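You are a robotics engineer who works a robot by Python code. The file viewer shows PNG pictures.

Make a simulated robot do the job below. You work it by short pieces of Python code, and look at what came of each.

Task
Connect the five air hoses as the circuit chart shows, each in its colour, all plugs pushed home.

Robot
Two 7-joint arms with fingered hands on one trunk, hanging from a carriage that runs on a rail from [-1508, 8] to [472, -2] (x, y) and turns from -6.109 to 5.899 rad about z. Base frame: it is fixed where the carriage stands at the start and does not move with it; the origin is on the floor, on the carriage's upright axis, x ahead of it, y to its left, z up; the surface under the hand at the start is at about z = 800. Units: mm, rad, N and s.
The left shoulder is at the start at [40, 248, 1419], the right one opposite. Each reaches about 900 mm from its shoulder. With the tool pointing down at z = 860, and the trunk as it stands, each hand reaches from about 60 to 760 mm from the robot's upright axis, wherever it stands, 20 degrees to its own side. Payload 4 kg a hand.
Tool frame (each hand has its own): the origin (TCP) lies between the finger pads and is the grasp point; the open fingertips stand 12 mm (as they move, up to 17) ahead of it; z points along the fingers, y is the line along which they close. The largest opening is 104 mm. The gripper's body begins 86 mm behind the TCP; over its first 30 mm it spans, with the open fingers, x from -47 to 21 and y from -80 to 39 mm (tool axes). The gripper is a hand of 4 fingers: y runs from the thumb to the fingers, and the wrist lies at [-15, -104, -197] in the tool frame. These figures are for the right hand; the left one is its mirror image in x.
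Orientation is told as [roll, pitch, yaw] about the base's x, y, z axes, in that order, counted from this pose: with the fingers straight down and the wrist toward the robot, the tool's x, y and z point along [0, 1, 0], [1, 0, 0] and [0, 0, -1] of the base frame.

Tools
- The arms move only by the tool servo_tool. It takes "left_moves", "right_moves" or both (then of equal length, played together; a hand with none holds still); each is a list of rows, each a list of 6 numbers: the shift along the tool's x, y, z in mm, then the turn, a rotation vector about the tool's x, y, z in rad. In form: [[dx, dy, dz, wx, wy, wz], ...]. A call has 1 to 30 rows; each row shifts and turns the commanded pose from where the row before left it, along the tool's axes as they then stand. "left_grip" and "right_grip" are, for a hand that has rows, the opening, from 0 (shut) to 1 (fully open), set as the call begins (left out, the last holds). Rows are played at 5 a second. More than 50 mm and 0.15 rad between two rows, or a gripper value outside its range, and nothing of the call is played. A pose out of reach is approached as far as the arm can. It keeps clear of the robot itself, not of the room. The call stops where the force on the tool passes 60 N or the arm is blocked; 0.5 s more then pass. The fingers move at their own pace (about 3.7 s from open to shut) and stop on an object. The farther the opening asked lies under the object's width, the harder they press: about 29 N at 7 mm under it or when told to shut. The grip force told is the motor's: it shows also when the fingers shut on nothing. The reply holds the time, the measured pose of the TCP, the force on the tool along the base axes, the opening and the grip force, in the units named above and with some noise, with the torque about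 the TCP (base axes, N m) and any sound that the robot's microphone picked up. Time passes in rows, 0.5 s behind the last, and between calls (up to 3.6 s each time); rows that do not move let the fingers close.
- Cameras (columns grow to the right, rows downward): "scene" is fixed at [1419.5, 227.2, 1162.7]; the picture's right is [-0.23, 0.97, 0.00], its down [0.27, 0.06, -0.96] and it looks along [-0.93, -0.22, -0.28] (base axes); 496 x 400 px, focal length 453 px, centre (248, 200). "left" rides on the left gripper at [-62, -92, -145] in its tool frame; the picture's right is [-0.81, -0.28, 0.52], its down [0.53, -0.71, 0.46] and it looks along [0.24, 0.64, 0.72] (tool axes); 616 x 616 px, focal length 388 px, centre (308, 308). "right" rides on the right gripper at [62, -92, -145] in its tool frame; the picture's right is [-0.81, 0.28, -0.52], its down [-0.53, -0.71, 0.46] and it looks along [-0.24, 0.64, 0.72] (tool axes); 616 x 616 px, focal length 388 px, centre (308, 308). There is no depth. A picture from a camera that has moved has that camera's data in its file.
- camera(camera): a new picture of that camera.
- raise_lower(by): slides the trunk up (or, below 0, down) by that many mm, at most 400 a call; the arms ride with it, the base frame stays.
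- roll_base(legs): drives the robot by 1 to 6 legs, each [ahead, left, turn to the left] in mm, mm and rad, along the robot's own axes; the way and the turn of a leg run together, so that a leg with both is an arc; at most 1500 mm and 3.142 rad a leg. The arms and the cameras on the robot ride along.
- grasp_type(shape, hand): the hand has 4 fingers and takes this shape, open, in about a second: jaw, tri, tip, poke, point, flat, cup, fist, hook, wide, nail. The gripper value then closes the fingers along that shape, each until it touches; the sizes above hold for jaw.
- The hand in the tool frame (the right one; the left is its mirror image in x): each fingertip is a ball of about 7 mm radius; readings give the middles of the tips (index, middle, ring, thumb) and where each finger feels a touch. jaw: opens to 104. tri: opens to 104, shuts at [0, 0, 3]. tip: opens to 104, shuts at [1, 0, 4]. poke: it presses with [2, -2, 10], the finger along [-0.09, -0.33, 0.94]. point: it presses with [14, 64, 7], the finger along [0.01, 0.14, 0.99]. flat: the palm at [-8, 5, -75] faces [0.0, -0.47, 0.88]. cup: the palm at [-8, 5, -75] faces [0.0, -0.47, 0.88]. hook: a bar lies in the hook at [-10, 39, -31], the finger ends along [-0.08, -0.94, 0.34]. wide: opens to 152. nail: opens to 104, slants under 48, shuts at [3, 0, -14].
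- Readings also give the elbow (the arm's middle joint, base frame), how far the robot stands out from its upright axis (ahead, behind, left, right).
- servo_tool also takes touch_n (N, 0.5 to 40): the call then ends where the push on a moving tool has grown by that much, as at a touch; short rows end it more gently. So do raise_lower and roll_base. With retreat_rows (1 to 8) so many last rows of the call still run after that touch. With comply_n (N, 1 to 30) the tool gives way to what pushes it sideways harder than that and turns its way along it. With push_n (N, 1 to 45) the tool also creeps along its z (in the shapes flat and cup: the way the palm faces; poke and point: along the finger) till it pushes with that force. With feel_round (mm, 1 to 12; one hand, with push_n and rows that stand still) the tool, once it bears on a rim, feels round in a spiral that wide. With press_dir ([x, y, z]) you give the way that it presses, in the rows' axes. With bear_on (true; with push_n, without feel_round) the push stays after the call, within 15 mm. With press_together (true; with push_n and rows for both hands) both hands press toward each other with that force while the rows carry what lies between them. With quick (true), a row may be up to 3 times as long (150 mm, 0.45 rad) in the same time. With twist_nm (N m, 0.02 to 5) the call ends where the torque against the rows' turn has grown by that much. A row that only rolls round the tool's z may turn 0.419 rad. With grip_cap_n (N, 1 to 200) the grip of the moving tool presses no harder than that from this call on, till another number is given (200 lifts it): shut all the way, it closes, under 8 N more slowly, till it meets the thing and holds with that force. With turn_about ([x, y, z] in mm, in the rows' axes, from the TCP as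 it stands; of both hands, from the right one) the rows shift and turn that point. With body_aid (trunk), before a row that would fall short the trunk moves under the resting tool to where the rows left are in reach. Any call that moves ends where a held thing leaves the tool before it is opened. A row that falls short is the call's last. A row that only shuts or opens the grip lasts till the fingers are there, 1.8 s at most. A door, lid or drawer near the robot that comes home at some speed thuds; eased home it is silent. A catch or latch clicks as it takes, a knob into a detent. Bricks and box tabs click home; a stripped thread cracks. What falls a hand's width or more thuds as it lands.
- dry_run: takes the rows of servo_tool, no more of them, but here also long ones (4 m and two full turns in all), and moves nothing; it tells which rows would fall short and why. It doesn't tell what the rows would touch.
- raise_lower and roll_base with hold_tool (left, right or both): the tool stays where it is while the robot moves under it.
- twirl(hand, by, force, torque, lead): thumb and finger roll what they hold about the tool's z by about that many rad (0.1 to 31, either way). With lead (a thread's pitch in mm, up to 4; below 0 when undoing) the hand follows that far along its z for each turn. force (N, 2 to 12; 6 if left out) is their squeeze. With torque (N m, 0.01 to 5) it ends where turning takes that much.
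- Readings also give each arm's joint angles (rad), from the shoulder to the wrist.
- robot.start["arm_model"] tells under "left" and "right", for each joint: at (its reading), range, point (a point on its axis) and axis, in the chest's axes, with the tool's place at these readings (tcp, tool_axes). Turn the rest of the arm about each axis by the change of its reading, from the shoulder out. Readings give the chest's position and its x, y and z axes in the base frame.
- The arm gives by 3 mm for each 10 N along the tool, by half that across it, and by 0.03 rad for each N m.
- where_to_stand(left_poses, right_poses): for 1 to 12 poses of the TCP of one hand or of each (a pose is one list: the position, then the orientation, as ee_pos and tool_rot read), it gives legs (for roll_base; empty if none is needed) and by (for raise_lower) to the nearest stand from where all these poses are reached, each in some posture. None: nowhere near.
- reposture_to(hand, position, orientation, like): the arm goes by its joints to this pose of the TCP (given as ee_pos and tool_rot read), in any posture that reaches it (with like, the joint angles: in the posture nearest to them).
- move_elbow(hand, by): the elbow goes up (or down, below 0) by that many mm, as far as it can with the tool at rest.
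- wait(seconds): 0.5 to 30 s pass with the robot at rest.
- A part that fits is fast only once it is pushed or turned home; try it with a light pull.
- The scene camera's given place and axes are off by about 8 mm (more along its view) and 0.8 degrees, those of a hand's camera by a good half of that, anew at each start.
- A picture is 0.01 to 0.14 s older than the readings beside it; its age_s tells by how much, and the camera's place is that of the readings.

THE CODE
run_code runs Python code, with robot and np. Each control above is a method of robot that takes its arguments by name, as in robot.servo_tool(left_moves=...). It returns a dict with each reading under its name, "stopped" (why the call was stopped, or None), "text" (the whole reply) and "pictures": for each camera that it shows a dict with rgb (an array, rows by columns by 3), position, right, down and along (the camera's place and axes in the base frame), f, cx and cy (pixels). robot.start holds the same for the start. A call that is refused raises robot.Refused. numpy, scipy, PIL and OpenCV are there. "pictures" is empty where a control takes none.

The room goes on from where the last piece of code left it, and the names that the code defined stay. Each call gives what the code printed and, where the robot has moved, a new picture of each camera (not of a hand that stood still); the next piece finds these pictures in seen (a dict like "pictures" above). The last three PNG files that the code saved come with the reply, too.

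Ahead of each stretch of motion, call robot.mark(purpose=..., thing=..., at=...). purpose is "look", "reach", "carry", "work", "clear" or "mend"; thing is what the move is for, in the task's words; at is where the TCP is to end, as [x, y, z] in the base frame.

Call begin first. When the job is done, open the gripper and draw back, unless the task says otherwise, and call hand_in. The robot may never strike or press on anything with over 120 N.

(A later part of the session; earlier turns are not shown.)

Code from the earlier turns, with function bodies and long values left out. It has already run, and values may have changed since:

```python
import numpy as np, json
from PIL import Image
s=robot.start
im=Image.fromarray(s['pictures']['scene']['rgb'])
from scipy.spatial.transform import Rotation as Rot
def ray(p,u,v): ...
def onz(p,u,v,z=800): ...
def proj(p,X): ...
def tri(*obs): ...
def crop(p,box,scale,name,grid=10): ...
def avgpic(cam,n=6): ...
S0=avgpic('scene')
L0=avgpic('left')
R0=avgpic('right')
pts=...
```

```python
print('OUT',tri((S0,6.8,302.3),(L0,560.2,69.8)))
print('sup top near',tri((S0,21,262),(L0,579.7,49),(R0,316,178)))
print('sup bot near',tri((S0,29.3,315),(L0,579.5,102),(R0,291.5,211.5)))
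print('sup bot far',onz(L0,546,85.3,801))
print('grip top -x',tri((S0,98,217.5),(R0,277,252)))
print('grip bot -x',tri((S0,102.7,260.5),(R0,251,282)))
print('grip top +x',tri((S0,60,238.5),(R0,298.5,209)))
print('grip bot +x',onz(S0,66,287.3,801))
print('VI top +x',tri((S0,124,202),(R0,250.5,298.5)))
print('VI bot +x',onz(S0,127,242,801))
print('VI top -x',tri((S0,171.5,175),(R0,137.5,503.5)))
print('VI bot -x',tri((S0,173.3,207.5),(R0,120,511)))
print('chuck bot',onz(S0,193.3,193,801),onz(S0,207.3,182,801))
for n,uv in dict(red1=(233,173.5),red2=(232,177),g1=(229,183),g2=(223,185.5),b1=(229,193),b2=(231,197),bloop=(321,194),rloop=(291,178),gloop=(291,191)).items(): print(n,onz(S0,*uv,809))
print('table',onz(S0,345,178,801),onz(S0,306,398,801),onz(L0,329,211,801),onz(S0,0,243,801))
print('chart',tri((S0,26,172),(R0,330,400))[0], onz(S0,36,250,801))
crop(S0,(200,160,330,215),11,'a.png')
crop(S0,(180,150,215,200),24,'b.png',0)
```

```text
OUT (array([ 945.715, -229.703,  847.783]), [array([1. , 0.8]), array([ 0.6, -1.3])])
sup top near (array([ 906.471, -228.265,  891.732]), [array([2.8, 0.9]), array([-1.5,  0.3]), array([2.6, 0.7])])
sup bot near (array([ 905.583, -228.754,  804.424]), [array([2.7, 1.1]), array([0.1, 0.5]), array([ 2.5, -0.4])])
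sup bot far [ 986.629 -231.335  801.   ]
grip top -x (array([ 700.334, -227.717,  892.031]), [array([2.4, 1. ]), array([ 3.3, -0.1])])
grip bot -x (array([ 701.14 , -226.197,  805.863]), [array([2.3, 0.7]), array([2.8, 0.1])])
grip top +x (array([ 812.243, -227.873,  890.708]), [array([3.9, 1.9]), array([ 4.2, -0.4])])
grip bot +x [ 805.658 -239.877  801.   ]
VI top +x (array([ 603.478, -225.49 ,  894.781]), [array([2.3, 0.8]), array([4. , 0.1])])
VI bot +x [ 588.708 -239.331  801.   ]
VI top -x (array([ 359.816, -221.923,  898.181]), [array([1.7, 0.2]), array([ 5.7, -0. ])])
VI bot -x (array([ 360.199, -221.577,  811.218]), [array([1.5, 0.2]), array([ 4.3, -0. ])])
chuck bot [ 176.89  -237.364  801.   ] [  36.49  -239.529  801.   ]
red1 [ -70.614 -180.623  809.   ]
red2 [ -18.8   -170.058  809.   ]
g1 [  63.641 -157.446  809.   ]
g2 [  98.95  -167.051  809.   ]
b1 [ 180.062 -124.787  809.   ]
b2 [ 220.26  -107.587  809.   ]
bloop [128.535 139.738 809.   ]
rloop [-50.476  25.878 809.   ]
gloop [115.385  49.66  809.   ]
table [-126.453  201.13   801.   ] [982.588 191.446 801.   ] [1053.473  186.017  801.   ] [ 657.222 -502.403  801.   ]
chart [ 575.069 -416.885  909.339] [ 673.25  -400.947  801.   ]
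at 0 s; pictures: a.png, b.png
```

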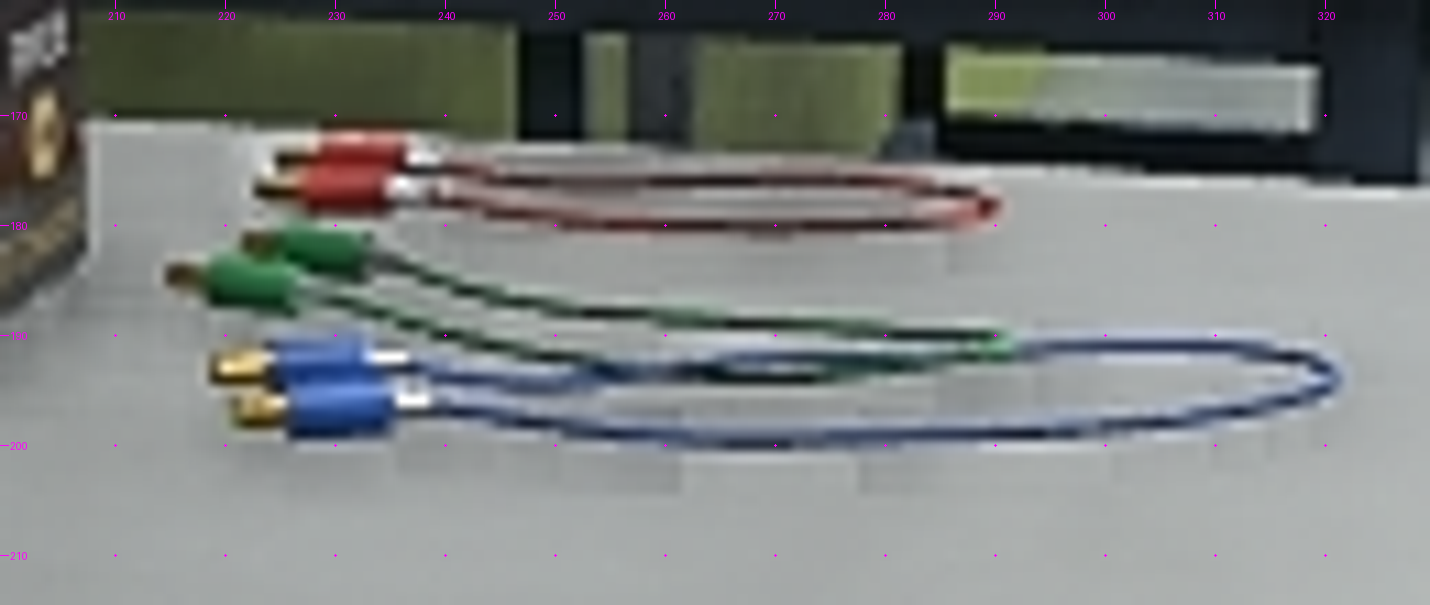

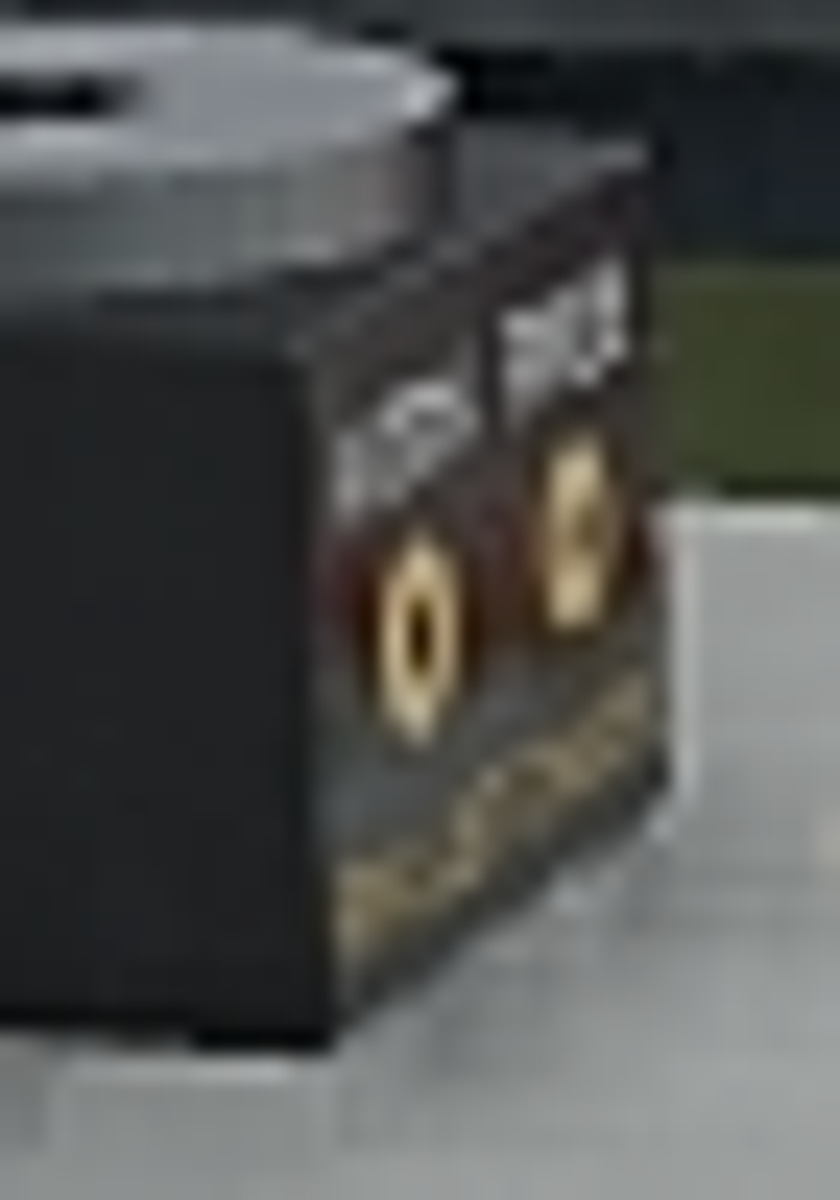

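```python
for a,b in [((121.5,99.3),(417,604)),((120.5,88.5),(459,608)),((123.5,117),(365,597)),((122.5,107),(394,600)),((124.7,135.3),(324,592))]:
    print(tri((S0,*a),(R0,*b)))
def ony(p,u,v,y):
    o,d=ray(p,u,v); return o+d*(y-o[1])/d[1]
for uv in [(2,10),(26,172),(134,29),(141,136)]: print('chart',ony(S0,uv[0]+2,uv[1],-385))
print('wall',onz(R0,452,12,800),onz(R0,415,194,800), onz(R0,372,220,802))
print('gripfinger top',tri((S0,58,191),(R0,331,187.5)),tri((S0,82,180.5),(R0,316,219)))
print('cap',ony(R0,362,150,-275))
for n,uv in dict(OPEN=(74.7,257),SHUT=(92.3,245.3),A1=(132.2,219),B1=(142.5,212),P=(151.8,205.7),A2=(160.6,199.8),B2=(168.5,194.6),LOCK=(197,176),FREE=(203.5,171.5)).items(): print(n,ony(S0,uv[0]+3,uv[1]+1,-228))
crop(R0,(330,0,616,260),4,'a.png',20)
crop(S0,(120,0,460,110),4,'b.png',20)
r=robot.dry_run(left_moves=[[0,0,50,0,0,0]]); print(r)
```

```text
(array([ 345.377, -353.961, 1081.598]), [array([2.1, 1.8]), array([12.5, -1. ])])
(array([ 346.106, -354.762, 1108.258]), [array([1.8, 1.8]), array([13.1, -0.9])])
(array([ 344.96 , -352.581, 1038.027]), [array([1.9, 1.3]), array([ 9.4, -0.8])])
(array([ 345.499, -353.254, 1063.122]), [array([1.9, 1.4]), array([10.1, -0.8])])
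(array([ 344.736, -353.134,  991.405]), [array([1.9, 1.1]), array([ 7.9, -0.7])])
chart [ 687.833 -385.    1259.908]
chart [ 684.185 -385.     969.37 ]
chart [ 187.459 -385.    1266.416]
chart [ 187.071 -385.     969.271]
wall [3582.853 -517.614  800.   ] [1279.602 -493.466  800.   ] [1048.14  -391.952  802.   ]
gripfinger top (array([ 792.044, -240.054,  966.843]), [array([1.6, 1.1]), array([ 2.1, -0.4])]) (array([ 716.915, -241.927,  965.408]), [array([2.6, 1.6]), array([ 4. , -0.6])])
cap [1049.023 -275.     912.101]
OPEN [ 781.125 -228.     846.24 ]
SHUT [ 725.262 -228.     845.972]
A1 [ 566.297 -228.     844.719]
B1 [ 515.582 -228.     844.803]
P [ 465.429 -228.     844.838]
A2 [ 413.622 -228.     844.72 ]
B2 [ 363.026 -228.     844.353]
LOCK [ 138.988 -228.     842.235]
FREE [  76.161 -228.     842.469]
{'stopped': None, 'text': 'every row is in reach\nleft fingertips at the last pose, as now bent (base frame): [[560.0, 190.0, 1111.0], [561.0, 207.0, 1110.0], [562.0, 224.0, 1114.0], [443.0, 196.0, 1112.0]]', 'every row is in reach': '', 'left fingertips at the last pose, as now bent (base frame)': [[560.0, 190.0, 1111.0], [561.0, 207.0, 1110.0], [562.0, 224.0, 1114.0], [443.0, 196.0, 1112.0]], 'pictures': {}}
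at 0 s; pictures: scene, a.png, b.png
```

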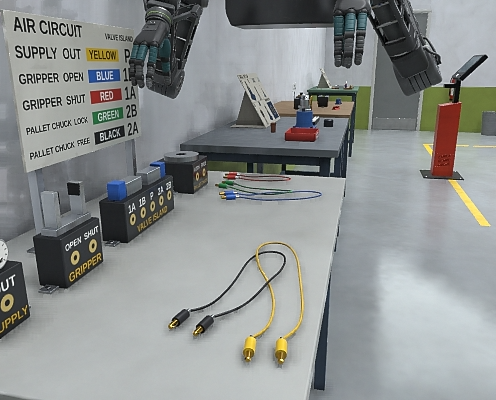

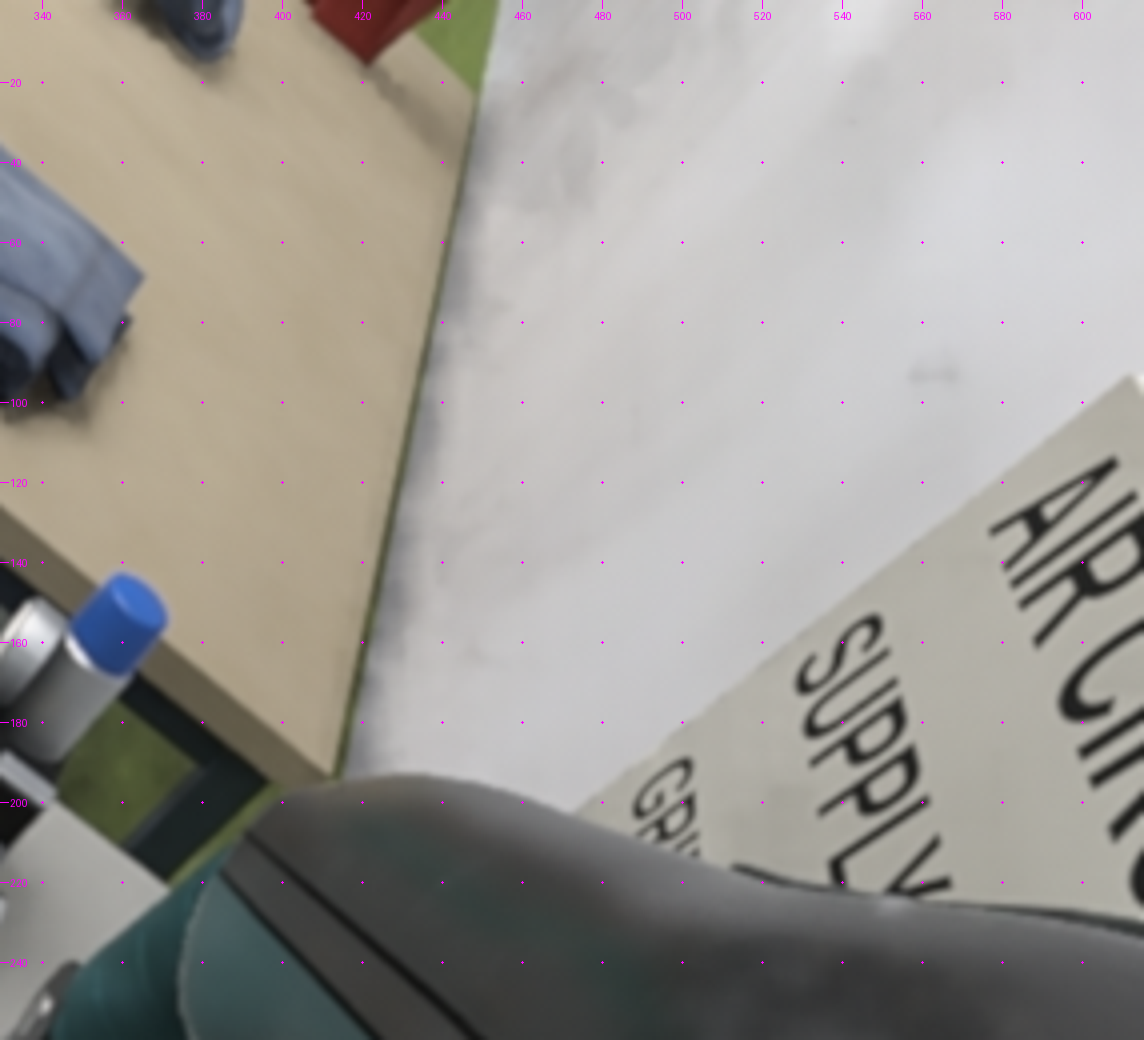

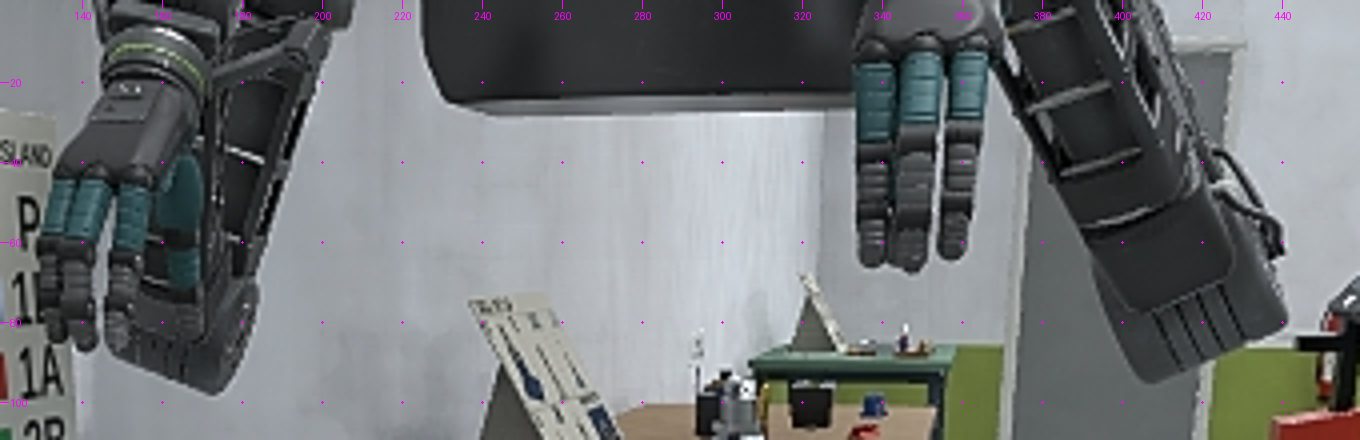

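```python
from scipy.optimize import least_squares
CAL={'scene':np.zeros(6),'left':np.zeros(6),'right':np.zeros(6)}
S0['cam']='scene';L0['cam']='left';R0['cam']='right'
def fix(p,cal=None):
    c=(cal or CAL)[p['cam']]
    R=np.array([p['right'],p['down'],p['along']]).T
    U,_,Vt=np.linalg.svd(R);R=U@Vt
    R2=R@Rot.from_rotvec(c[3:6]).as_matrix()
    q=dict(p);q['position']=np.array(p['position'])+R@c[:3]
    q['right'],q['down'],q['along']=R2.T
    q['cx']=p['cx']-0.5;q['cy']=p['cy']-0.5
    return q
OBS=[]
def add(name,*obs,sig=0.7):
    for p,u,v in obs: OBS.append((name,p,u,v,sig))
for k,(a,b,c) in pts.items():
    if 'tip' in k: add(k,(S0,*a),(L0,*b),(R0,*c),sig=0.5)
    elif k.endswith('c'): add(k,(S0,*a),(L0,*b),(R0,*c),sig=0.8)
add('OUT',(S0,6.8,302.3),(L0,560.2,69.8),sig=0.4)
add('supTn',(S0,21,262),(L0,579.7,49),(R0,316,178),sig=1)
add('supBn',(S0,29.3,315),(L0,579.5,102),(R0,291.5,211.5),sig=1)
add('grTn',(S0,98,217.5),(R0,277,252),sig=1)
add('grBn',(S0,102.7,260.5),(R0,251,282),sig=1)
add('viTp',(S0,124,202),(R0,250.5,298.5),sig=1)
add('viTn',(S0,171.5,175),(R0,137.5,503.5),sig=1)
add('viBn',(S0,173.3,207.5),(R0,120,511),sig=1)
for i,(a,b) in enumerate([((121.5,99.3),(417,604)),((120.5,88.5),(459,608)),((123.5,117),(365,597)),((122.5,107),(394,600)),((124.7,135.3),(324,592)),((2.5,10),(608,93)),((14,31),(577,133))]): add('ch%d'%i,(S0,a[0]-.5,a[1]-.5),(R0,*b),sig=1.2)
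KNOWN=[(S0,np.array([501.9+58.8,195.2+11.7,1164.7-3.8]),347,63.5,1),(S0,np.array([396.7+58.9,-229.9-11.1,1122.2-4.2]),140.5,84,1)]
def BA(extra=None,verbose=True):
    names=sorted({o[0] for o in OBS}); names=[n for n in names if sum(o[0]==n for o in OBS)>=2]
    X0=[tri(*[(fix(p),u,v) for n2,p,u,v,_ in OBS if n2==n])[0] for n in names]
    cams=['scene','left','right']
    def f(x):
        cal={c:x[6*i:6*i+6] for i,c in enumerate(cams)}; X=dict(zip(names,x[18:].reshape(-1,3)))
        cache={}; r=[]
        def F(p):
            if id(p) not in cache: cache[id(p)]=fix(p,cal)
            return cache[id(p)]
        for n,p,u,v,sg in OBS:
            if n in X: r+=list((proj(F(p),X[n])-[u,v])/sg)
        for p,Xk,u,v,sg in KNOWN: r+=list((proj(F(p),Xk)-[u,v])/sg)
        for c in cams:
            k=1 if c=='scene' else .55
            r+=list(cal[c][:3]/(np.array([6,6,10])*k))+list(cal[c][3:]/(0.010*k))
        if extra: r+=list(extra(X,cal))
        return np.array(r)
    x0=np.concatenate([CAL[c] for c in cams]+X0)
    sol=least_squares(f,x0,x_scale=np.r_[np.tile([1,1,1,.002,.002,.002],3),np.ones(len(x0)-18)],loss='soft_l1',f_scale=2)
    for i,c in enumerate(cams): CAL[c]=sol.x[6*i:6*i+6]
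    X=dict(zip(names,sol.x[18:].reshape(-1,3)))
    sd=np.sqrt(np.diag(np.linalg.pinv(sol.jac.T@sol.jac)))
    if verbose:
        for i,c in enumerate(cams): print(c,CAL[c][:3],np.degrees(CAL[c][3:]),'sd',sd[6*i:6*i+3],np.degrees(sd[6*i+3:6*i+6]))
        for j,n in enumerate(names):
            if verbose is True or n in verbose: print(n,X[n].round(1),sd[18+3*j:21+3*j].round(1),[tuple(np.round(proj(fix(p),X[n])-[u,v],1).tolist()) for n2,p,u,v,_ in OBS if n2==n])
    return X
def ex0(X,cal): return [(X['supBn'][2]-X['viBn'][2])/1.5,(X['grBn'][2]-X['viBn'][2])/1.5,(X['supTn'][2]-X['viTn'][2])/1.5,(X['Y1tip'][2]-X['K2tip'][2])/.3,(X['Y1tip'][2]-7.2-X['grBn'][2])/1.5]
X=BA(ex0)
Sf=fix(S0)
for uv in [(2,10),(26,172),(134,29),(141,136)]: print('chart',ony(Sf,*uv,X['ch0'][1]))
print('wall',onz(fix(R0),449,24,800),onz(fix(R0),414,192,800))
for n,uv in dict(OPEN=(74.7,257),SHUT=(92.3,245.3),A1=(132.2,219),B1=(142.5,212),P=(151.8,205.7),A2=(160.6,199.8),B2=(168.5,194.6),LOCK=(197,176),FREE=(203.5,171.5)).items(): print(n,ony(Sf,*uv,X['viTp'][1]))
for n,uv in dict(red1=(232.5,173.5),red2=(230.7,176.5),g1=(228.7,182.2),g2=(222.2,185.2),b1=(228.5,192.7),b2=(230.5,196.5),bloop=(321,194),rloop=(290,178),gloop=(291,191)).items(): print(n,onz(Sf,*uv,X['Y1tip'][2]))
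```

```text
scene [2.897 0.283 8.052] [-0.386  0.079 -0.01 ] sd [3.694 3.112 5.353] [0.17  0.223 0.214]
left [ 0.003 -0.161  5.403] [ 0.008 -0.076  0.22 ] sd [2.55  2.687 3.601] [0.242 0.231 0.23 ]
right [ 0.549  0.877 -2.465] [ 0.019 -0.044  0.042] sd [2.126 2.85  2.932] [0.208 0.203 0.19 ]
K1c [874.1  38.6 807.1] [3.6 2.2 2.7] [(-0.1, -0.0), (-0.1, -0.1), (-0.2, 0.2)]
K1tip [897.9  33.3 806.3] [3.5 2.1 2.7] [(0.2, 0.0), (0.1, 0.2), (0.4, -0.1)]
K2c [865.9  -1.2 806.8] [3.5 2.2 2.7] [(-0.2, -0.1), (-0.2, 0.2), (0.1, 0.1)]
K2tip [889.8  -6.4 806.6] [3.5 2.2 2.6] [(0.2, -0.0), (0.0, 0.2), (0.4, -0.0)]
OUT [ 943.1 -224.2  844.4] [3.6 2.9 2.7] [(-0.0, -0.0), (-0.0, 0.0)]
Y1c [908.3 153.6 808.1] [3.8 2.2 2.7] [(-0.1, 0.1), (0.2, -0.1), (-0.3, -0.2)]
Y1tip [931.4 157.1 806.6] [3.8 2.2 2.6] [(-0.2, -0.1), (-0.2, -0.3), (-0.3, 0.1)]
Y2c [913.4 112.9 808.1] [3.8 2.2 2.7] [(0.1, 0.1), (0.4, 0.0), (0.0, -0.3)]
Y2tip [936.9 116.2 806.4] [3.7 2.1 2.7] [(0.1, -0.0), (-0.0, -0.1), (-0.0, 0.1)]
ch0 [ 341.9 -353.5 1075.1] [3.4 3.5 3.1] [(0.3, 0.2), (0.1, -0.0)]
ch1 [ 342.7 -354.4 1102.6] [3.4 3.6 2.9] [(-0.1, -0.1), (-0.0, 0.0)]
ch2 [ 341.6 -352.6 1031.3] [3.5 3.4 3.3] [(-0.0, -0.0), (-0.0, 0.0)]
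ch3 [ 342.2 -353.3 1056.8] [3.4 3.5 3.1] [(-0.2, -0.1), (-0.1, 0.0)]
ch4 [ 341.4 -353.1  984.1] [3.5 3.3 3.5] [(0.1, 0.0), (0.0, -0.0)]
ch5 [ 713.3 -357.1 1246.2] [3.8 3.  2.2] [(-0.0, 0.6), (0.1, -0.2)]
ch6 [ 691.2 -358.3 1216. ] [3.8 3.  2.2] [(-0.0, -0.2), (-0.1, 0.0)]
grBn [ 701.2 -223.7  800.5] [3.5 2.7 2.8] [(-0.2, 0.3), (-0.3, 0.1)]
grTn [ 700.3 -225.1  887.5] [3.5 2.6 2.7] [(-0.2, -0.1), (-0.2, 0.0)]
supBn [ 904.6 -225.6  801.4] [3.6 3.  2.9] [(-0.2, 0.3), (0.5, 0.3), (-0.3, -0.6)]
supTn [ 904.8 -225.6  888.8] [3.6 2.9 2.6] [(-0.3, -0.5), (-0.6, -0.1), (-0.4, 1.0)]
viBn [ 357.9 -219.6  801. ] [3.5 2.4 2.9] [(-0.0, 0.1), (-0.0, 0.0)]
viTn [ 357.5 -219.8  888.6] [3.4 2.3 2.7] [(0.2, -0.1), (0.1, 0.0)]
viTp [ 603.8 -222.9  888.9] [3.3 2.5 2.8] [(-0.0, -0.0), (-0.0, -0.0)]
chart [ 717.582 -353.487 1245.8  ]
chart [ 715.592 -353.487  970.327]
chart [ 245.525 -353.487 1248.332]
chart [ 246.376 -353.487  967.005]
wall [3240.563 -515.203  800.   ] [1285.212 -491.791  800.   ]
OPEN [ 784.783 -222.865  844.341]
SHUT [ 730.131 -222.865  843.926]
A1 [ 574.891 -222.865  842.264]
B1 [ 525.45  -222.865  842.211]
P [ 476.596 -222.865  842.11 ]
A2 [ 426.176 -222.865  841.855]
B2 [ 376.976 -222.865  841.358]
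LOCK [ 159.624 -222.865  838.684]
FREE [  98.814 -222.865  838.747]
red1 [ -27.079 -163.391  806.557]
red2 [  15.429 -158.033  806.557]
g1 [  89.212 -144.287  806.557]
g2 [ 129.106 -153.717  806.557]
b1 [ 205.685 -112.429  806.557]
b2 [241.946 -96.527 806.557]
bloop [157.822 146.944 806.557]
rloop [ -9.455  34.308 806.557]
gloop [145.993  59.521 806.557]
at 0 s; pictures: none, as the robot has not moved
```

```python
AM=s['arm_model']
def fk(side,q):
    m=AM[side];R=np.eye(3);t=np.zeros(3);P=[];A=[]
    for i in range(7):
        p=np.array(m['point'][i]);a=np.array(m['axis'][i]);a=a/np.linalg.norm(a)
        P.append(R@p+t);A.append(R@a)
        Ri=Rot.from_rotvec(a*(q[i]-m['at'][i])).as_matrix()
        t=t+R@(p-Ri@p);R=R@Ri
    return R@np.array(m['tcp'])+t,R@np.array(m['tool_axes']).T,np.array(P),np.array(A)
RD=np.array([[0,1,0],[1,0,0],[0,0,-1.]]).T
def Rz(a): return Rot.from_rotvec([0,0,a]).as_matrix()
def Rtool(rpy): return Rot.from_euler('xyz',rpy).as_matrix()@RD
def rpy(R): return Rot.from_matrix(R@RD.T).as_euler('xyz')
TILT=np.radians(22)
def Rg(yaw,tilt=None): return Rtool([-(TILT if tilt is None else tilt),0,yaw])
print(Rg(0))
def ik(side,p,R,q0,qref=None,it=60):
    rg=np.array(AM[side]['range']);q=np.array(q0,float);qref=np.array(AM[side]['at']) if qref is None else qref
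    for k in range(it):
        t,Rc,P,A=fk(side,q)
        e=np.r_[(p-t)/300,Rot.from_matrix(R@Rc.T).as_rotvec()]
        J=np.vstack([np.cross(A,t-P).T/300,A.T])
        Jp=J.T@np.linalg.inv(J@J.T+1e-3*np.eye(6))
        g=np.clip(rg[:,0]+.35-q,0,None)-np.clip(q-rg[:,1]+.35,0,None)
        dq=Jp@e+(np.eye(7)-Jp@J)@(0.5*g+0.03*(qref-q))
        dq*=min(1,0.3/np.abs(dq).max()); q=np.clip(q+dq,rg[:,0],rg[:,1])
    return q,np.linalg.norm(e),np.minimum(q-rg[:,0],rg[:,1]-q).min()
def tochest(p,R,xr,h,dz): return Rz(-h)@(np.array(p,float)-[xr,0,1419.5+dz]),Rz(-h)@R
qL=np.array(AM['left']['at'])
for h in(-20,-35,-50):
  for dz in(0,80):
    print('h',h,'dz',dz)
    for nm,p,yaw in [('ins',(x,-205,846),0) for x in(50,200,350,500,620)]+[('Y',(580,150,810),98),('K',(540,0,810),78),('R',(100,0,810),-90)]:
        q,e,m=ik('left',*tochest(p,Rg(np.radians(yaw)),0,np.radians(h),dz),qL)
        print('  ',nm,p,q.round(2),round(e,3),round(m,2))
```

```text
[[ 0.     1.     0.   ]
 [ 0.927  0.    -0.375]
 [-0.375  0.    -0.927]]
h -20 dz 0
   ins (50, -205, 846) [-0.24 -0.01 -1.45  1.44 -0.99 -1.33  2.11] 0.0 0.39
   ins (200, -205, 846) [-0.19  0.05 -1.13  1.58 -0.85 -1.12  1.83] 0.0 0.46
   ins (350, -205, 846) [-0.09 -0.01 -0.79  1.51 -0.64 -0.92  1.5 ] 0.0 0.39
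   ins (500, -205, 846) [ 0.18 -0.06 -0.58  1.23 -0.39 -0.79  1.27] 0.0 0.34
   ins (620, -205, 846) [ 0.54 -0.1  -0.53  0.75 -0.2  -0.6   1.18] 0.0 0.31
   Y (580, 150, 810) [ 0.22  0.09 -0.27  1.11 -0.57 -1.52  2.51] 0.0 0.49
   K (540, 0, 810) [ 0.24 -0.03 -0.53  1.07 -0.63 -1.48  2.47] 0.0 0.37
   R (100, 0, 810) [-0.34  0.63 -0.89  1.87  0.84 -0.7  -0.56] 0.0 0.65
h -20 dz 80
   ins (50, -205, 846) [-0.18 -0.1  -1.47  1.09 -1.   -1.2   2.33] 0.0 0.3
   ins (200, -205, 846) [-0.12 -0.01 -1.14  1.25 -0.92 -0.97  2.05] 0.0 0.4
   ins (350, -205, 846) [-0.01 -0.05 -0.81  1.18 -0.76 -0.74  1.73] 0.0 0.35
   ins (500, -205, 846) [ 0.3  -0.1  -0.66  0.83 -0.54 -0.55  1.55] 0.0 0.3
   ins (620, -205, 846) [ 0.75 -0.26  0.11  0.07 -1.21 -0.19  1.61] 0.093 0.04
   Y (580, 150, 810) [ 0.42  0.03 -0.32  0.56 -0.58 -1.25  2.73] 0.001 0.27
   K (540, 0, 810) [ 0.45 -0.12 -0.65  0.49 -0.56 -1.22  2.74] 0.001 0.27
   R (100, 0, 810) [-0.32  0.47 -0.83  1.54  1.   -0.64 -0.88] 0.0 0.83
h -35 dz 0
   ins (50, -205, 846) [-0.23 -0.02 -1.37  1.45 -0.97 -1.45  2.24] 0.0 0.39
   ins (200, -205, 846) [-0.23  0.12 -1.05  1.66 -0.87 -1.23  1.98] 0.0 0.53
   ins (350, -205, 846) [-0.2   0.1  -0.66  1.67 -0.67 -1.    1.64] 0.0 0.5
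   ins (500, -205, 846) [-0.    0.04 -0.36  1.47 -0.42 -0.84  1.3 ] 0.0 0.44
   ins (620, -205, 846) [ 0.27  0.06 -0.24  1.15 -0.23 -0.72  1.12] 0.0 0.46
   Y (580, 150, 810) [-0.03  0.14  0.03  1.36 -0.57 -1.55  2.49] 0.0 0.46
   K (540, 0, 810) [ 0.03  0.08 -0.28  1.34 -0.64 -1.54  2.46] 0.0 0.47
   R (100, 0, 810) [-0.37  0.78 -0.99  1.92  0.58 -0.4  -0.1 ] 0.0 0.59
h -35 dz 80
   ins (50, -205, 846) [-0.16 -0.1  -1.39  1.11 -0.95 -1.32  2.46] 0.0 0.3
   ins (200, -205, 846) [-0.16  0.07 -1.06  1.35 -0.91 -1.09  2.18] 0.0 0.47
   ins (350, -205, 846) [-0.13  0.06 -0.67  1.35 -0.78 -0.82  1.84] 0.0 0.46
   ins (500, -205, 846) [ 0.06 -0.03 -0.32  1.14 -0.57 -0.6   1.43] 0.0 0.38
   ins (620, -205, 846) [ 0.4  -0.   -0.2   0.7  -0.42 -0.42  1.27] 0.0 0.4
   Y (580, 150, 810) [ 0.1   0.17 -0.07  0.96 -0.54 -1.35  2.68] 0.0 0.32
   K (540, 0, 810) [ 0.16  0.06 -0.36  0.94 -0.61 -1.34  2.66] 0.0 0.34
   R (100, 0, 810) [-0.11  0.7  -1.27  1.59  0.65 -0.18 -0.06] 0.0 0.92
h -50 dz 0
   ins (50, -205, 846) [-0.24 -0.01 -1.28  1.49 -0.96 -1.56  2.37] 0.0 0.4
   ins (200, -205, 846) [-0.3   0.19 -0.95  1.75 -0.88 -1.34  2.13] 0.0 0.59
   ins (350, -205, 846) [-0.35  0.18 -0.51  1.81 -0.71 -1.05  1.78] 0.0 0.58
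   ins (500, -205, 846) [-0.21  0.09 -0.13  1.67 -0.43 -0.85  1.35] 0.0 0.49
   ins (620, -205, 846) [ 0.02  0.16  0.02  1.41 -0.2  -0.77  1.13] 0.0 0.56
   Y (580, 150, 810) [-0.25  0.09  0.35  1.53 -0.55 -1.52  2.46] 0.0 0.49
   K (540, 0, 810) [-0.2   0.09 -0.01  1.54 -0.63 -1.54  2.47] 0.0 0.47
   R (100, 0, 810) [-0.65  0.75 -0.79  1.94  0.21 -0.27  0.26] 0.0 0.51
h -50 dz 80
   ins (50, -205, 846) [-0.16 -0.08 -1.29  1.15 -0.92 -1.42  2.57] 0.0 0.32
   ins (200, -205, 846) [-0.23  0.14 -0.96  1.44 -0.91 -1.2   2.31] 0.0 0.54
   ins (350, -205, 846) [-0.27  0.15 -0.54  1.5  -0.8  -0.9   1.98] 0.0 0.55
   ins (500, -205, 846) [-0.14  0.03 -0.09  1.36 -0.56 -0.63  1.46] 0.0 0.43
   ins (620, -205, 846) [ 0.12  0.1   0.05  1.06 -0.32 -0.51  1.2 ] 0.0 0.51
   Y (580, 150, 810) [-0.15  0.17  0.23  1.17 -0.5  -1.35  2.66] 0.0 0.34
   K (540, 0, 810) [-0.08  0.13 -0.09  1.18 -0.59 -1.37  2.66] 0.0 0.34
   R (100, 0, 810) [-0.45  0.66 -0.94  1.61  0.24 -0.1   0.28] 0.0 0.7
at 0 s; pictures: none, as the robot has not moved
```

```python
from scipy.interpolate import BSpline
from scipy.spatial.transform import Slerp
ST=dict(s)
def upd(r,show=True):
    ST.update({k:v for k,v in r.items() if k not in('pictures',)})
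    if show:
        print('t',r.get('t'),'stop',r.get('stopped'),'pos',r.get('left_ee_pos'),'rot',r.get('left_tool_rot'),'F',r.get('left_contact_force'),'T',r.get('left_wrist_torque'),'open',r.get('left_opening'),'grip',r.get('left_grasp_force'))
        ex={k:v for k,v in r.items() if k not in s}
        if ex: print('   ',ex)
    return r
def pose(): return np.array(ST['left_ee_pos'],float),Rtool(ST['left_tool_rot'])
def rows_from(ps,Rs):
    return [list(map(float,np.r_[Rs[i].T@(ps[i+1]-ps[i]),Rot.from_matrix(Rs[i].T@Rs[i+1]).as_rotvec()])) for i in range(len(ps)-1)]
def path(ctrl,R1=None,v=38,w=0.12,rot=(0,1),start=None,nmin=3):
    p0,R0_=start or pose(); R1=R0_ if R1 is None else R1
    C=np.array([p0]+[np.array(c,float) for c in ctrl]);k=min(2,len(C)-1)
    sp=BSpline(np.r_[[0]*k,np.linspace(0,1,len(C)-k+1),[1]*k],C,k)
    u=np.linspace(0,1,400);Pp=sp(u);d=np.r_[0,np.cumsum(np.linalg.norm(np.diff(Pp,axis=0),axis=1))]
    rv=Rot.from_matrix(R1@R0_.T).as_rotvec()
    fr=d/d[-1] if d[-1]>1e-6 else u
    g=np.clip((fr-rot[0])/(rot[1]-rot[0]),0,1)
    cost=np.r_[0,np.cumsum(np.maximum(np.diff(d)/v,np.diff(g)*np.linalg.norm(rv)/w)+1e-9)]
    n=max(nmin,int(np.ceil(cost[-1]+2)))
    wts=np.minimum(1,np.minimum(np.arange(n)+1,n-np.arange(n))/3.0); tt=np.r_[0,np.cumsum(wts)]/wts.sum()*cost[-1]
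    uu=np.interp(tt,cost,u);ps=sp(uu);gs=np.interp(uu,u,g)
    return ps,[Rot.from_rotvec(rv*x).as_matrix()@R0_ for x in gs]
def go(ctrl,R1=None,grip=None,v=38,w=0.12,rot=(0,1),hold=0,start=None,nmin=3,**kw):
    ps,Rs=path(ctrl,R1,v,w,rot,start,nmin);rows=rows_from(ps,Rs)+[[0.]*6]*hold
    assert len(rows)<=30,len(rows)
    d=robot.dry_run(left_moves=rows)
    if 'every row is in reach' not in d['text']: print(d['text']); raise RuntimeError('reach')
    if grip is not None: kw['left_grip']=float(grip)
    r=upd(robot.servo_tool(left_moves=rows,**kw))
    global CMD; CMD=(ps[-1],Rs[-1])
    p,R=pose();print('    off',(p-ps[-1]).round(1),np.degrees(Rot.from_matrix(R@Rs[-1].T).as_rotvec()).round(2),'rows',len(rows),'elbow',r['left_elbow'],'q',r['left_joint angles'])
    return r
qR=np.array(AM['right']['at']);qR[0]=-1.05;qR[1]=0.33;qR[3]=2.45;qR[5]=-1.85
t,R,P,A=fk('right',qR);print(t+[0,0,1419.5],rpy(R),P+[0,0,1419.5])
tR=t+[0,0,1419.5]
robot.mark(purpose='clear',thing='circuit chart',at=[float(x) for x in tR])
r=robot.reposture_to(hand='right',position=[float(x) for x in tR],orientation=[float(x) for x in rpy(R)],like=[float(x) for x in qR]);upd(r,False)
robot.mark(purpose='reach',thing='blue hose plug',at=[242,-97,815])
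r=robot.grasp_type(shape='tip',hand='left');upd(r,False);print(r['text'])
S1=avgpic('scene',3);crop(S1,(300,0,440,100),8,'a.png',0)
```

```text
[ -26.055 -233.348  962.001] [-0.118  1.137 -0.138] [[  40.    -176.5   1419.5  ]
 [  40.    -248.3   1419.5  ]
 [ -39.879 -279.812 1373.702]
 [-212.035 -350.333 1239.756]
 [-112.72  -318.87  1187.3  ]
 [ 109.214 -243.632 1139.79 ]
 [  83.104 -245.248 1091.432]]
t: 3.5
left_ee_pos: [501.8, 195.2, 1164.7]
left_tool_rot: [0.0, -0.001, 0.001]
left_contact_force: [-1.0, -1.0, 0.6]
left_wrist_torque: [0.01, -0.04, -0.04]
left_opening: 102.9
left_grasp_force: 0.1
left_shape: tip
left_fingertips: [[-1.3, 58.1, 3.1], [9.1, -4.5, -44.3], [24.7, -8.1, -49.1], [0.0, -59.0, 1.6]]
left_joint angles: [0.335, 0.393, -0.304, 2.194, 0.264, -1.759, 0.473]
left_elbow: [166.5, 365.0, 1141.4]
right_ee_pos: [-26.1, -233.6, 962.1]
right_tool_rot: [-0.117, 1.138, -0.136]
right_contact_force: [-0.4, -0.1, -0.3]
right_wrist_torque: [-0.03, 0.0, 0.01]
right_opening: 103.3
right_grasp_force: 0.2
right_shape: jaw
right_fingertips: [[6.6, 57.8, 2.5], [-11.1, 58.9, 4.2], [-27.9, 58.8, -0.2], [-0.3, -58.7, 2.3]]
right_joint angles: [-1.049, 0.335, -0.108, 2.45, 0.202, -1.852, 0.379]
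right_elbow: [-214.6, -349.5, 1237.2]
trunk travel left (down, up): [-541.0, 222.0]
robot x, y, heading: [-0.3, 2.9, 0.002]
stands out: [569.0, 288.0, 435.0, 417.0]
chest position: [-0.3, 0.1, 1419.0]
chest axes: [[1.0, 0.0, 0.0], [0.0, 1.0, 0.0], [0.0, 0.0, 1.0]]
at 3 s; pictures: scene, right, a.png
```

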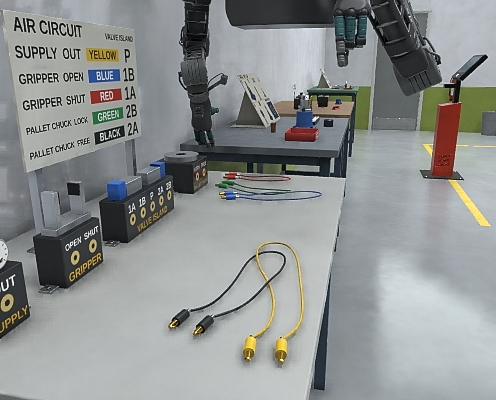

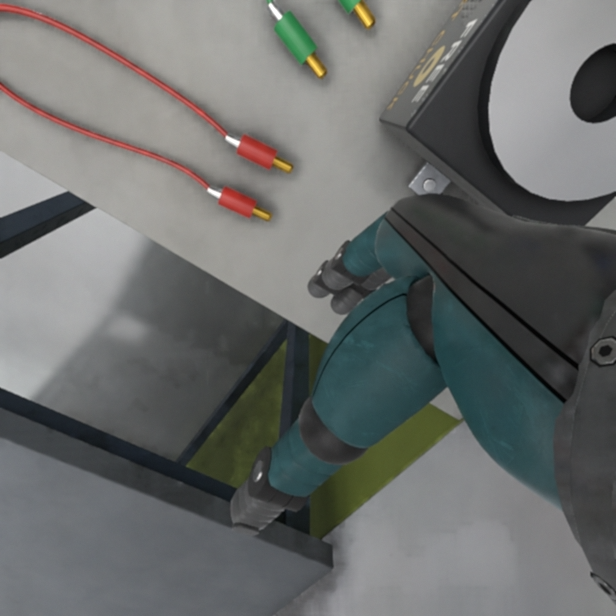

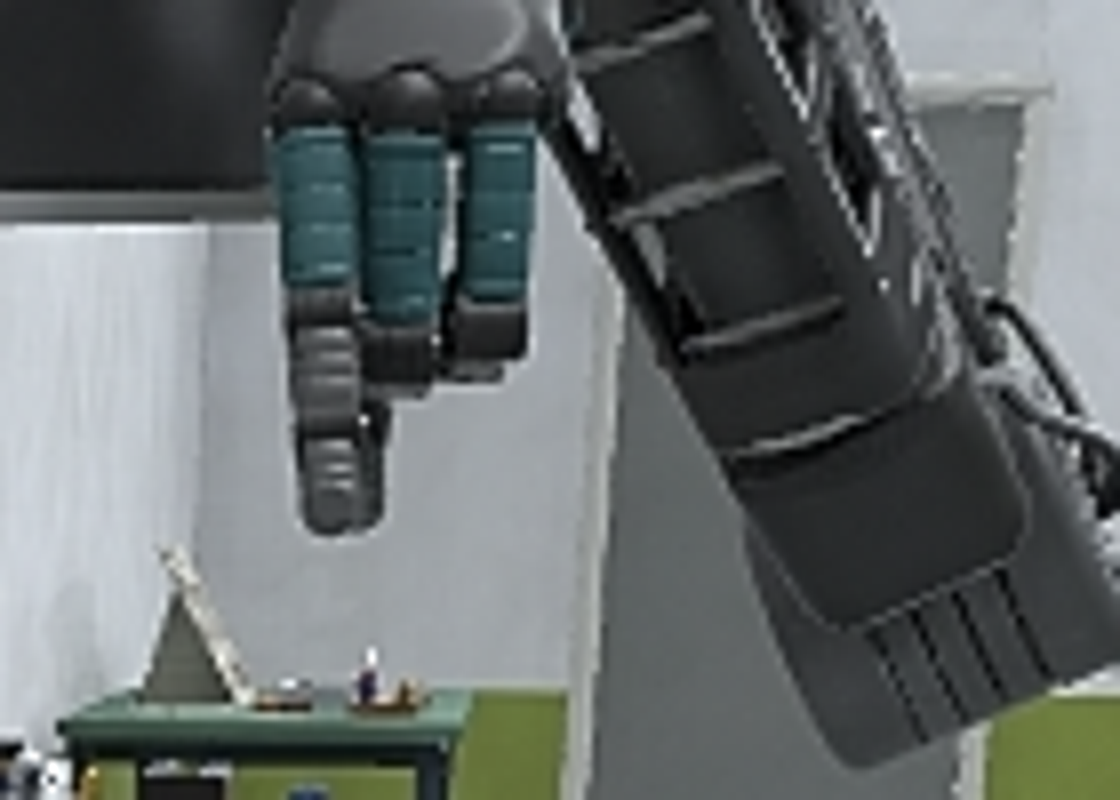

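```python
def pic(cam,n=6):
    p=avgpic(cam,n);p['cam']=cam;p['tool']=pose();p['tips']=np.array(ST['left_fingertips']);return p
R1=pic('right')
crop(R1,(195,120,305,230),10,'a.png');crop(R1,(255,0,470,140),6,'b.png')
ps=[robot.camera(camera='left') for i in range(4)]
for q in ps: print({k:v for k,v in q['pictures']['left'].items() if k!='rgb'},[k for k in q])
```

```text
{'position': array([ 410.3,  133.6, 1309.5]), 'right': array([-0.276, -0.81 , -0.517]), 'down': array([-0.713,  0.533, -0.455]), 'along': array([ 0.645,  0.243, -0.725]), 'f': 387.9, 'cx': 308.0, 'cy': 308.0, 'age_s': 0.027} ['stopped', 'text', 'taken', 'pictures']
{'position': array([ 410.3,  133.6, 1309.5]), 'right': array([-0.276, -0.81 , -0.517]), 'down': array([-0.713,  0.533, -0.455]), 'along': array([ 0.645,  0.243, -0.725]), 'f': 387.9, 'cx': 308.0, 'cy': 308.0, 'age_s': 0.027} ['stopped', 'text', 'taken', 'pictures']
{'position': array([ 410.3,  133.6, 1309.5]), 'right': array([-0.276, -0.81 , -0.517]), 'down': array([-0.713,  0.533, -0.455]), 'along': array([ 0.645,  0.243, -0.725]), 'f': 387.9, 'cx': 308.0, 'cy': 308.0, 'age_s': 0.027} ['stopped', 'text', 'taken', 'pictures']
{'position': array([ 410.3,  133.6, 1309.5]), 'right': array([-0.276, -0.81 , -0.517]), 'down': array([-0.713,  0.533, -0.455]), 'along': array([ 0.645,  0.243, -0.725]), 'f': 387.9, 'cx': 308.0, 'cy': 308.0, 'age_s': 0.027} ['stopped', 'text', 'taken', 'pictures']
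at 3 s; pictures: a.png, b.png
```

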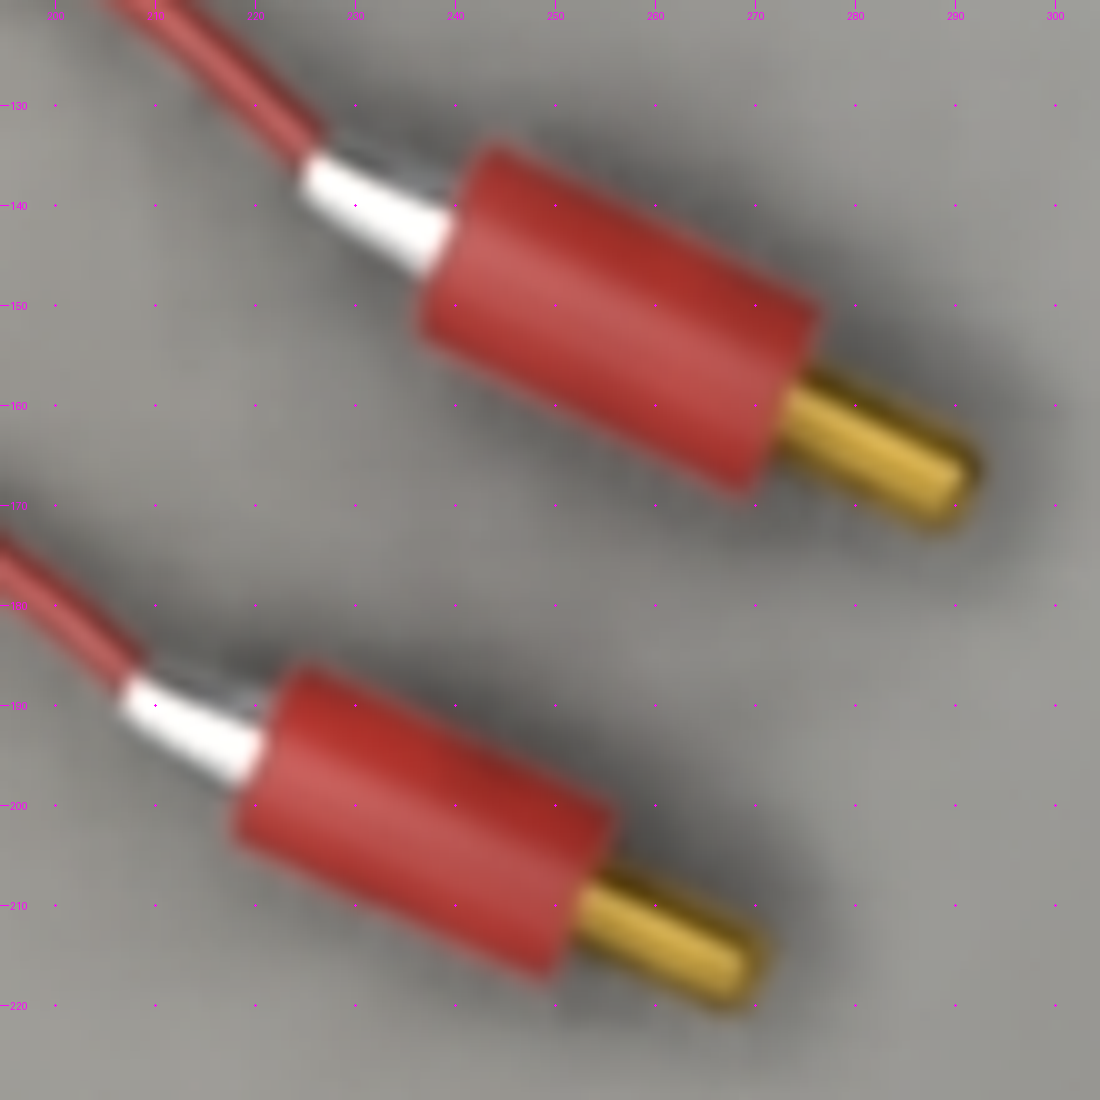

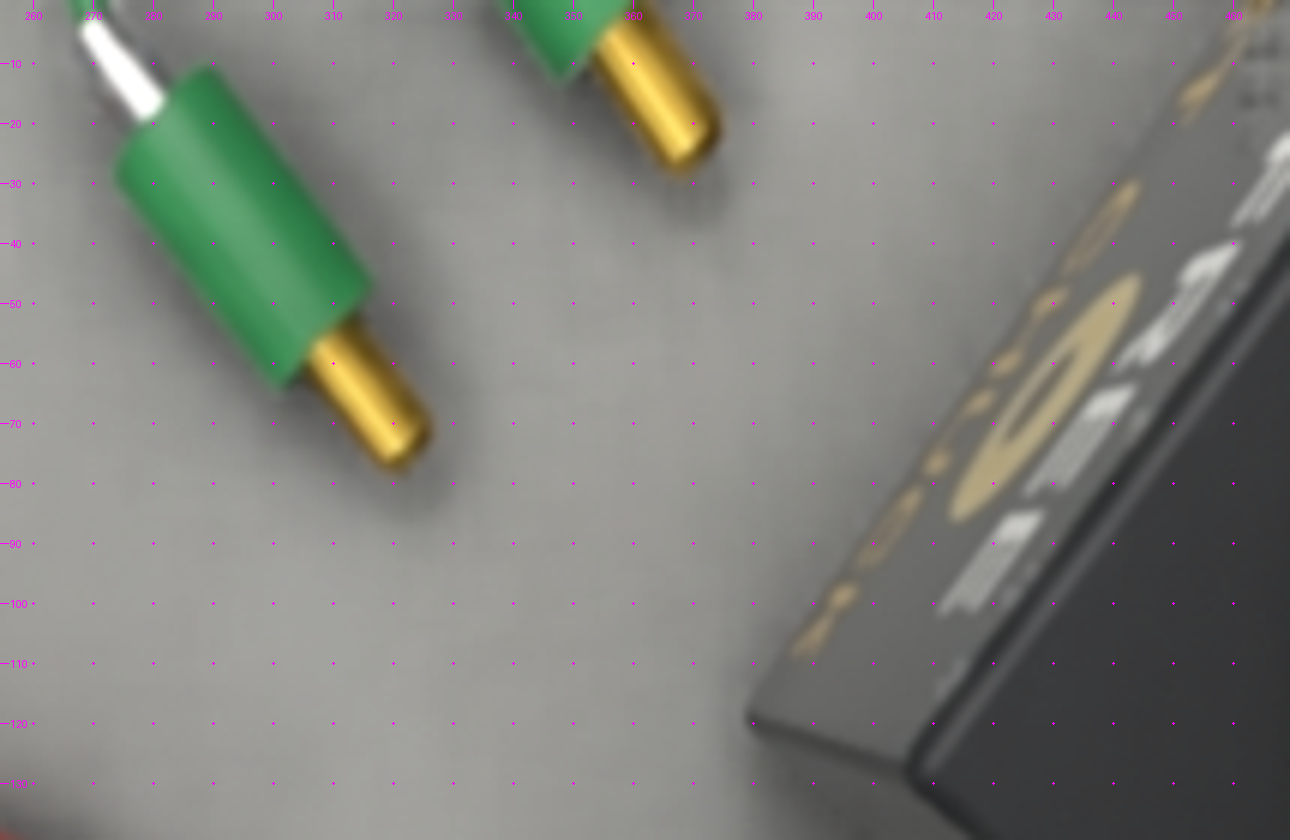

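```python
add('red2c',(S0,230.7,176.5),(R1,256.3,151.5),sig=.6)
add('g1c',(S0,228.7,182.2),(R1,295,37.5),sig=.6)
add('FREE',(S0,203.5,171.5),(R1,428.3,66),sig=.6)
add('chBn',(S0,207.3,182),(R1,379,119.5),sig=1)
add('chTn',(S0,206.5,155.7),(R1,407,128),sig=1)
def ex1(X,cal): return ex0(X,cal)+[(X['red2c'][2]-X['K2tip'][2])/.3,(X['g1c'][2]-X['K2tip'][2])/.3,(X['chBn'][2]-X['viBn'][2])/1.5]
X=BA(ex1,['red2c','g1c','FREE','chBn','chTn','OUT','viBn','Y1tip'])
f=fix(R1);z=X['red2c'][2]
a=[onz(f,*uv,z) for uv in[(243.8,133.3),(235.7,152.3),(277,150),(268.7,169.8),(226,135.5),(290.8,168.8),(275,155.5),(271,164.3)]]
print(np.array(a));n=np.linalg.norm
print('dia',n(a[0]-a[1]),n(a[2]-a[3]),'len',n(a[0]-a[2]),n(a[1]-a[3]),'pin',n(a[5]-(a[2]+a[3])/2),n(a[6]-a[7]),'ferrule',n(a[4]-(a[0]+a[1])/2))
y=X['FREE'][1];print('ring',n(ony(f,444,45.5,y)-ony(f,413,86.3,y)),n(onz(f,444,45.5,X['FREE'][2])-onz(f,413,86.3,X['FREE'][2])),n(onz(f,434.5,57,X['FREE'][2])-onz(f,422,74.3,X['FREE'][2])))
Sf=fix(S0)
for nn,uv in dict(b1=(228.5,192.7),b2=(230.5,196.5),b2tip=(220.5,196.8),b2back=(238.5,196)).items(): print(nn,onz(Sf,*uv,z))
TILT=np.radians(30)
for nm,p,yaw in [('ins',(x,-205,846),0) for x in(100,200,350,500,650)]+[('Y',(600,150,810),98),('K',(560,0,810),78),('R',(100,0,810),-90)]:
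    q,e,m=ik('left',*tochest(p,Rg(np.radians(yaw)),0,np.radians(-50),0),qL);print('  ',nm,p,q.round(2),round(e,3),round(m,2))
```

```text
scene [ 4.539 -0.474  9.435] [-0.414 -0.032 -0.006] sd [2.658 2.369 5.073] [0.103 0.144 0.211]
left [-0.169 -0.492  6.4  ] [ 0.018 -0.102  0.167] sd [2.538 2.624 3.481] [0.234 0.229 0.215]
right [ 0.329 -0.408 -1.146] [ 0.089 -0.043 -0.027] sd [2.097 2.514 2.538] [0.184 0.199 0.146]
FREE [ 121.8 -216.5  844.4] [1.8 2.1 2.8] [(-0.2, -0.0), (-0.0, -0.0)]
OUT [ 943.4 -222.9  845.4] [3.5 2.6 2.4] [(-0.0, -0.0), (-0.0, 0.0)]
Y1tip [931.3 157.5 807.7] [3.6 2.1 2.3] [(-0.2, -0.1), (-0.2, -0.3), (-0.3, 0.0)]
chBn [  86.9 -217.9  802.2] [1.9 2.1 2.8] [(-0.4, 0.0), (-0.1, -0.0)]
chTn [  87.4 -217.7  887.1] [1.9 2.3 3.7] [(-0.3, -0.1), (-0.1, -0.0)]
g1c [  93.2 -143.6  807.7] [1.8 1.7 2.3] [(0.2, -0.0), (0.0, 0.0)]
red2c [  21.5 -157.5  807.7] [2.1 1.7 2.3] [(0.0, 0.1), (0.0, 0.0)]
viBn [ 359.8 -219.1  802.1] [2.8 2.3 2.6] [(0.1, -0.0), (0.0, 0.0)]
[[  26.916 -144.267  807.668]
 [  12.855 -145.624  807.668]
 [  30.655 -169.216  807.668]
 [  15.836 -171.33   807.668]
 [  18.714 -134.654  807.668]
 [  25.434 -184.29   807.668]
 [  26.73  -169.974  807.668]
 [  20.019 -170.729  807.668]]
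dia 14.126999955349051 14.968789498445139 len 25.22750186817348 25.878360012938817 pin 14.187183569670642 6.75254345997441 ferrule 10.357318048411827
ring 24.12313194569118 24.604632945517412 10.211069858223494
b1 [ 209.256 -112.265  807.668]
b2 [245.3   -96.37  807.668]
b2tip [ 254.576 -122.532  807.668]
b2back [235.342 -76.003 807.668]
   ins (100, -205, 846) [-0.26  0.13 -1.21  1.6  -1.02 -1.42  2.44] 0.0 0.53
   ins (200, -205, 846) [-0.33  0.24 -0.96  1.75 -0.96 -1.23  2.29] 0.0 0.64
   ins (350, -205, 846) [-0.46  0.08 -0.38  1.81 -0.8  -0.8   1.81] 0.0 0.48
   ins (500, -205, 846) [-0.27 -0.06  0.03  1.67 -0.35 -0.63  1.18] 0.0 0.34
   ins (650, -205, 846) [ 0.05  0.13  0.15  1.32 -0.02 -0.6   0.96] 0.0 0.53
   Y (600, 150, 810) [-0.25  0.12  0.3   1.48 -0.62 -1.45  2.61] 0.0 0.39
   K (560, 0, 810) [-0.2   0.12 -0.04  1.5  -0.69 -1.46  2.61] 0.0 0.39
   R (100, 0, 810) [-0.45  0.86 -0.98  1.89  0.5  -0.16  0.22] 0.0 0.63
at 3 s; pictures: none, as the robot has not moved
```

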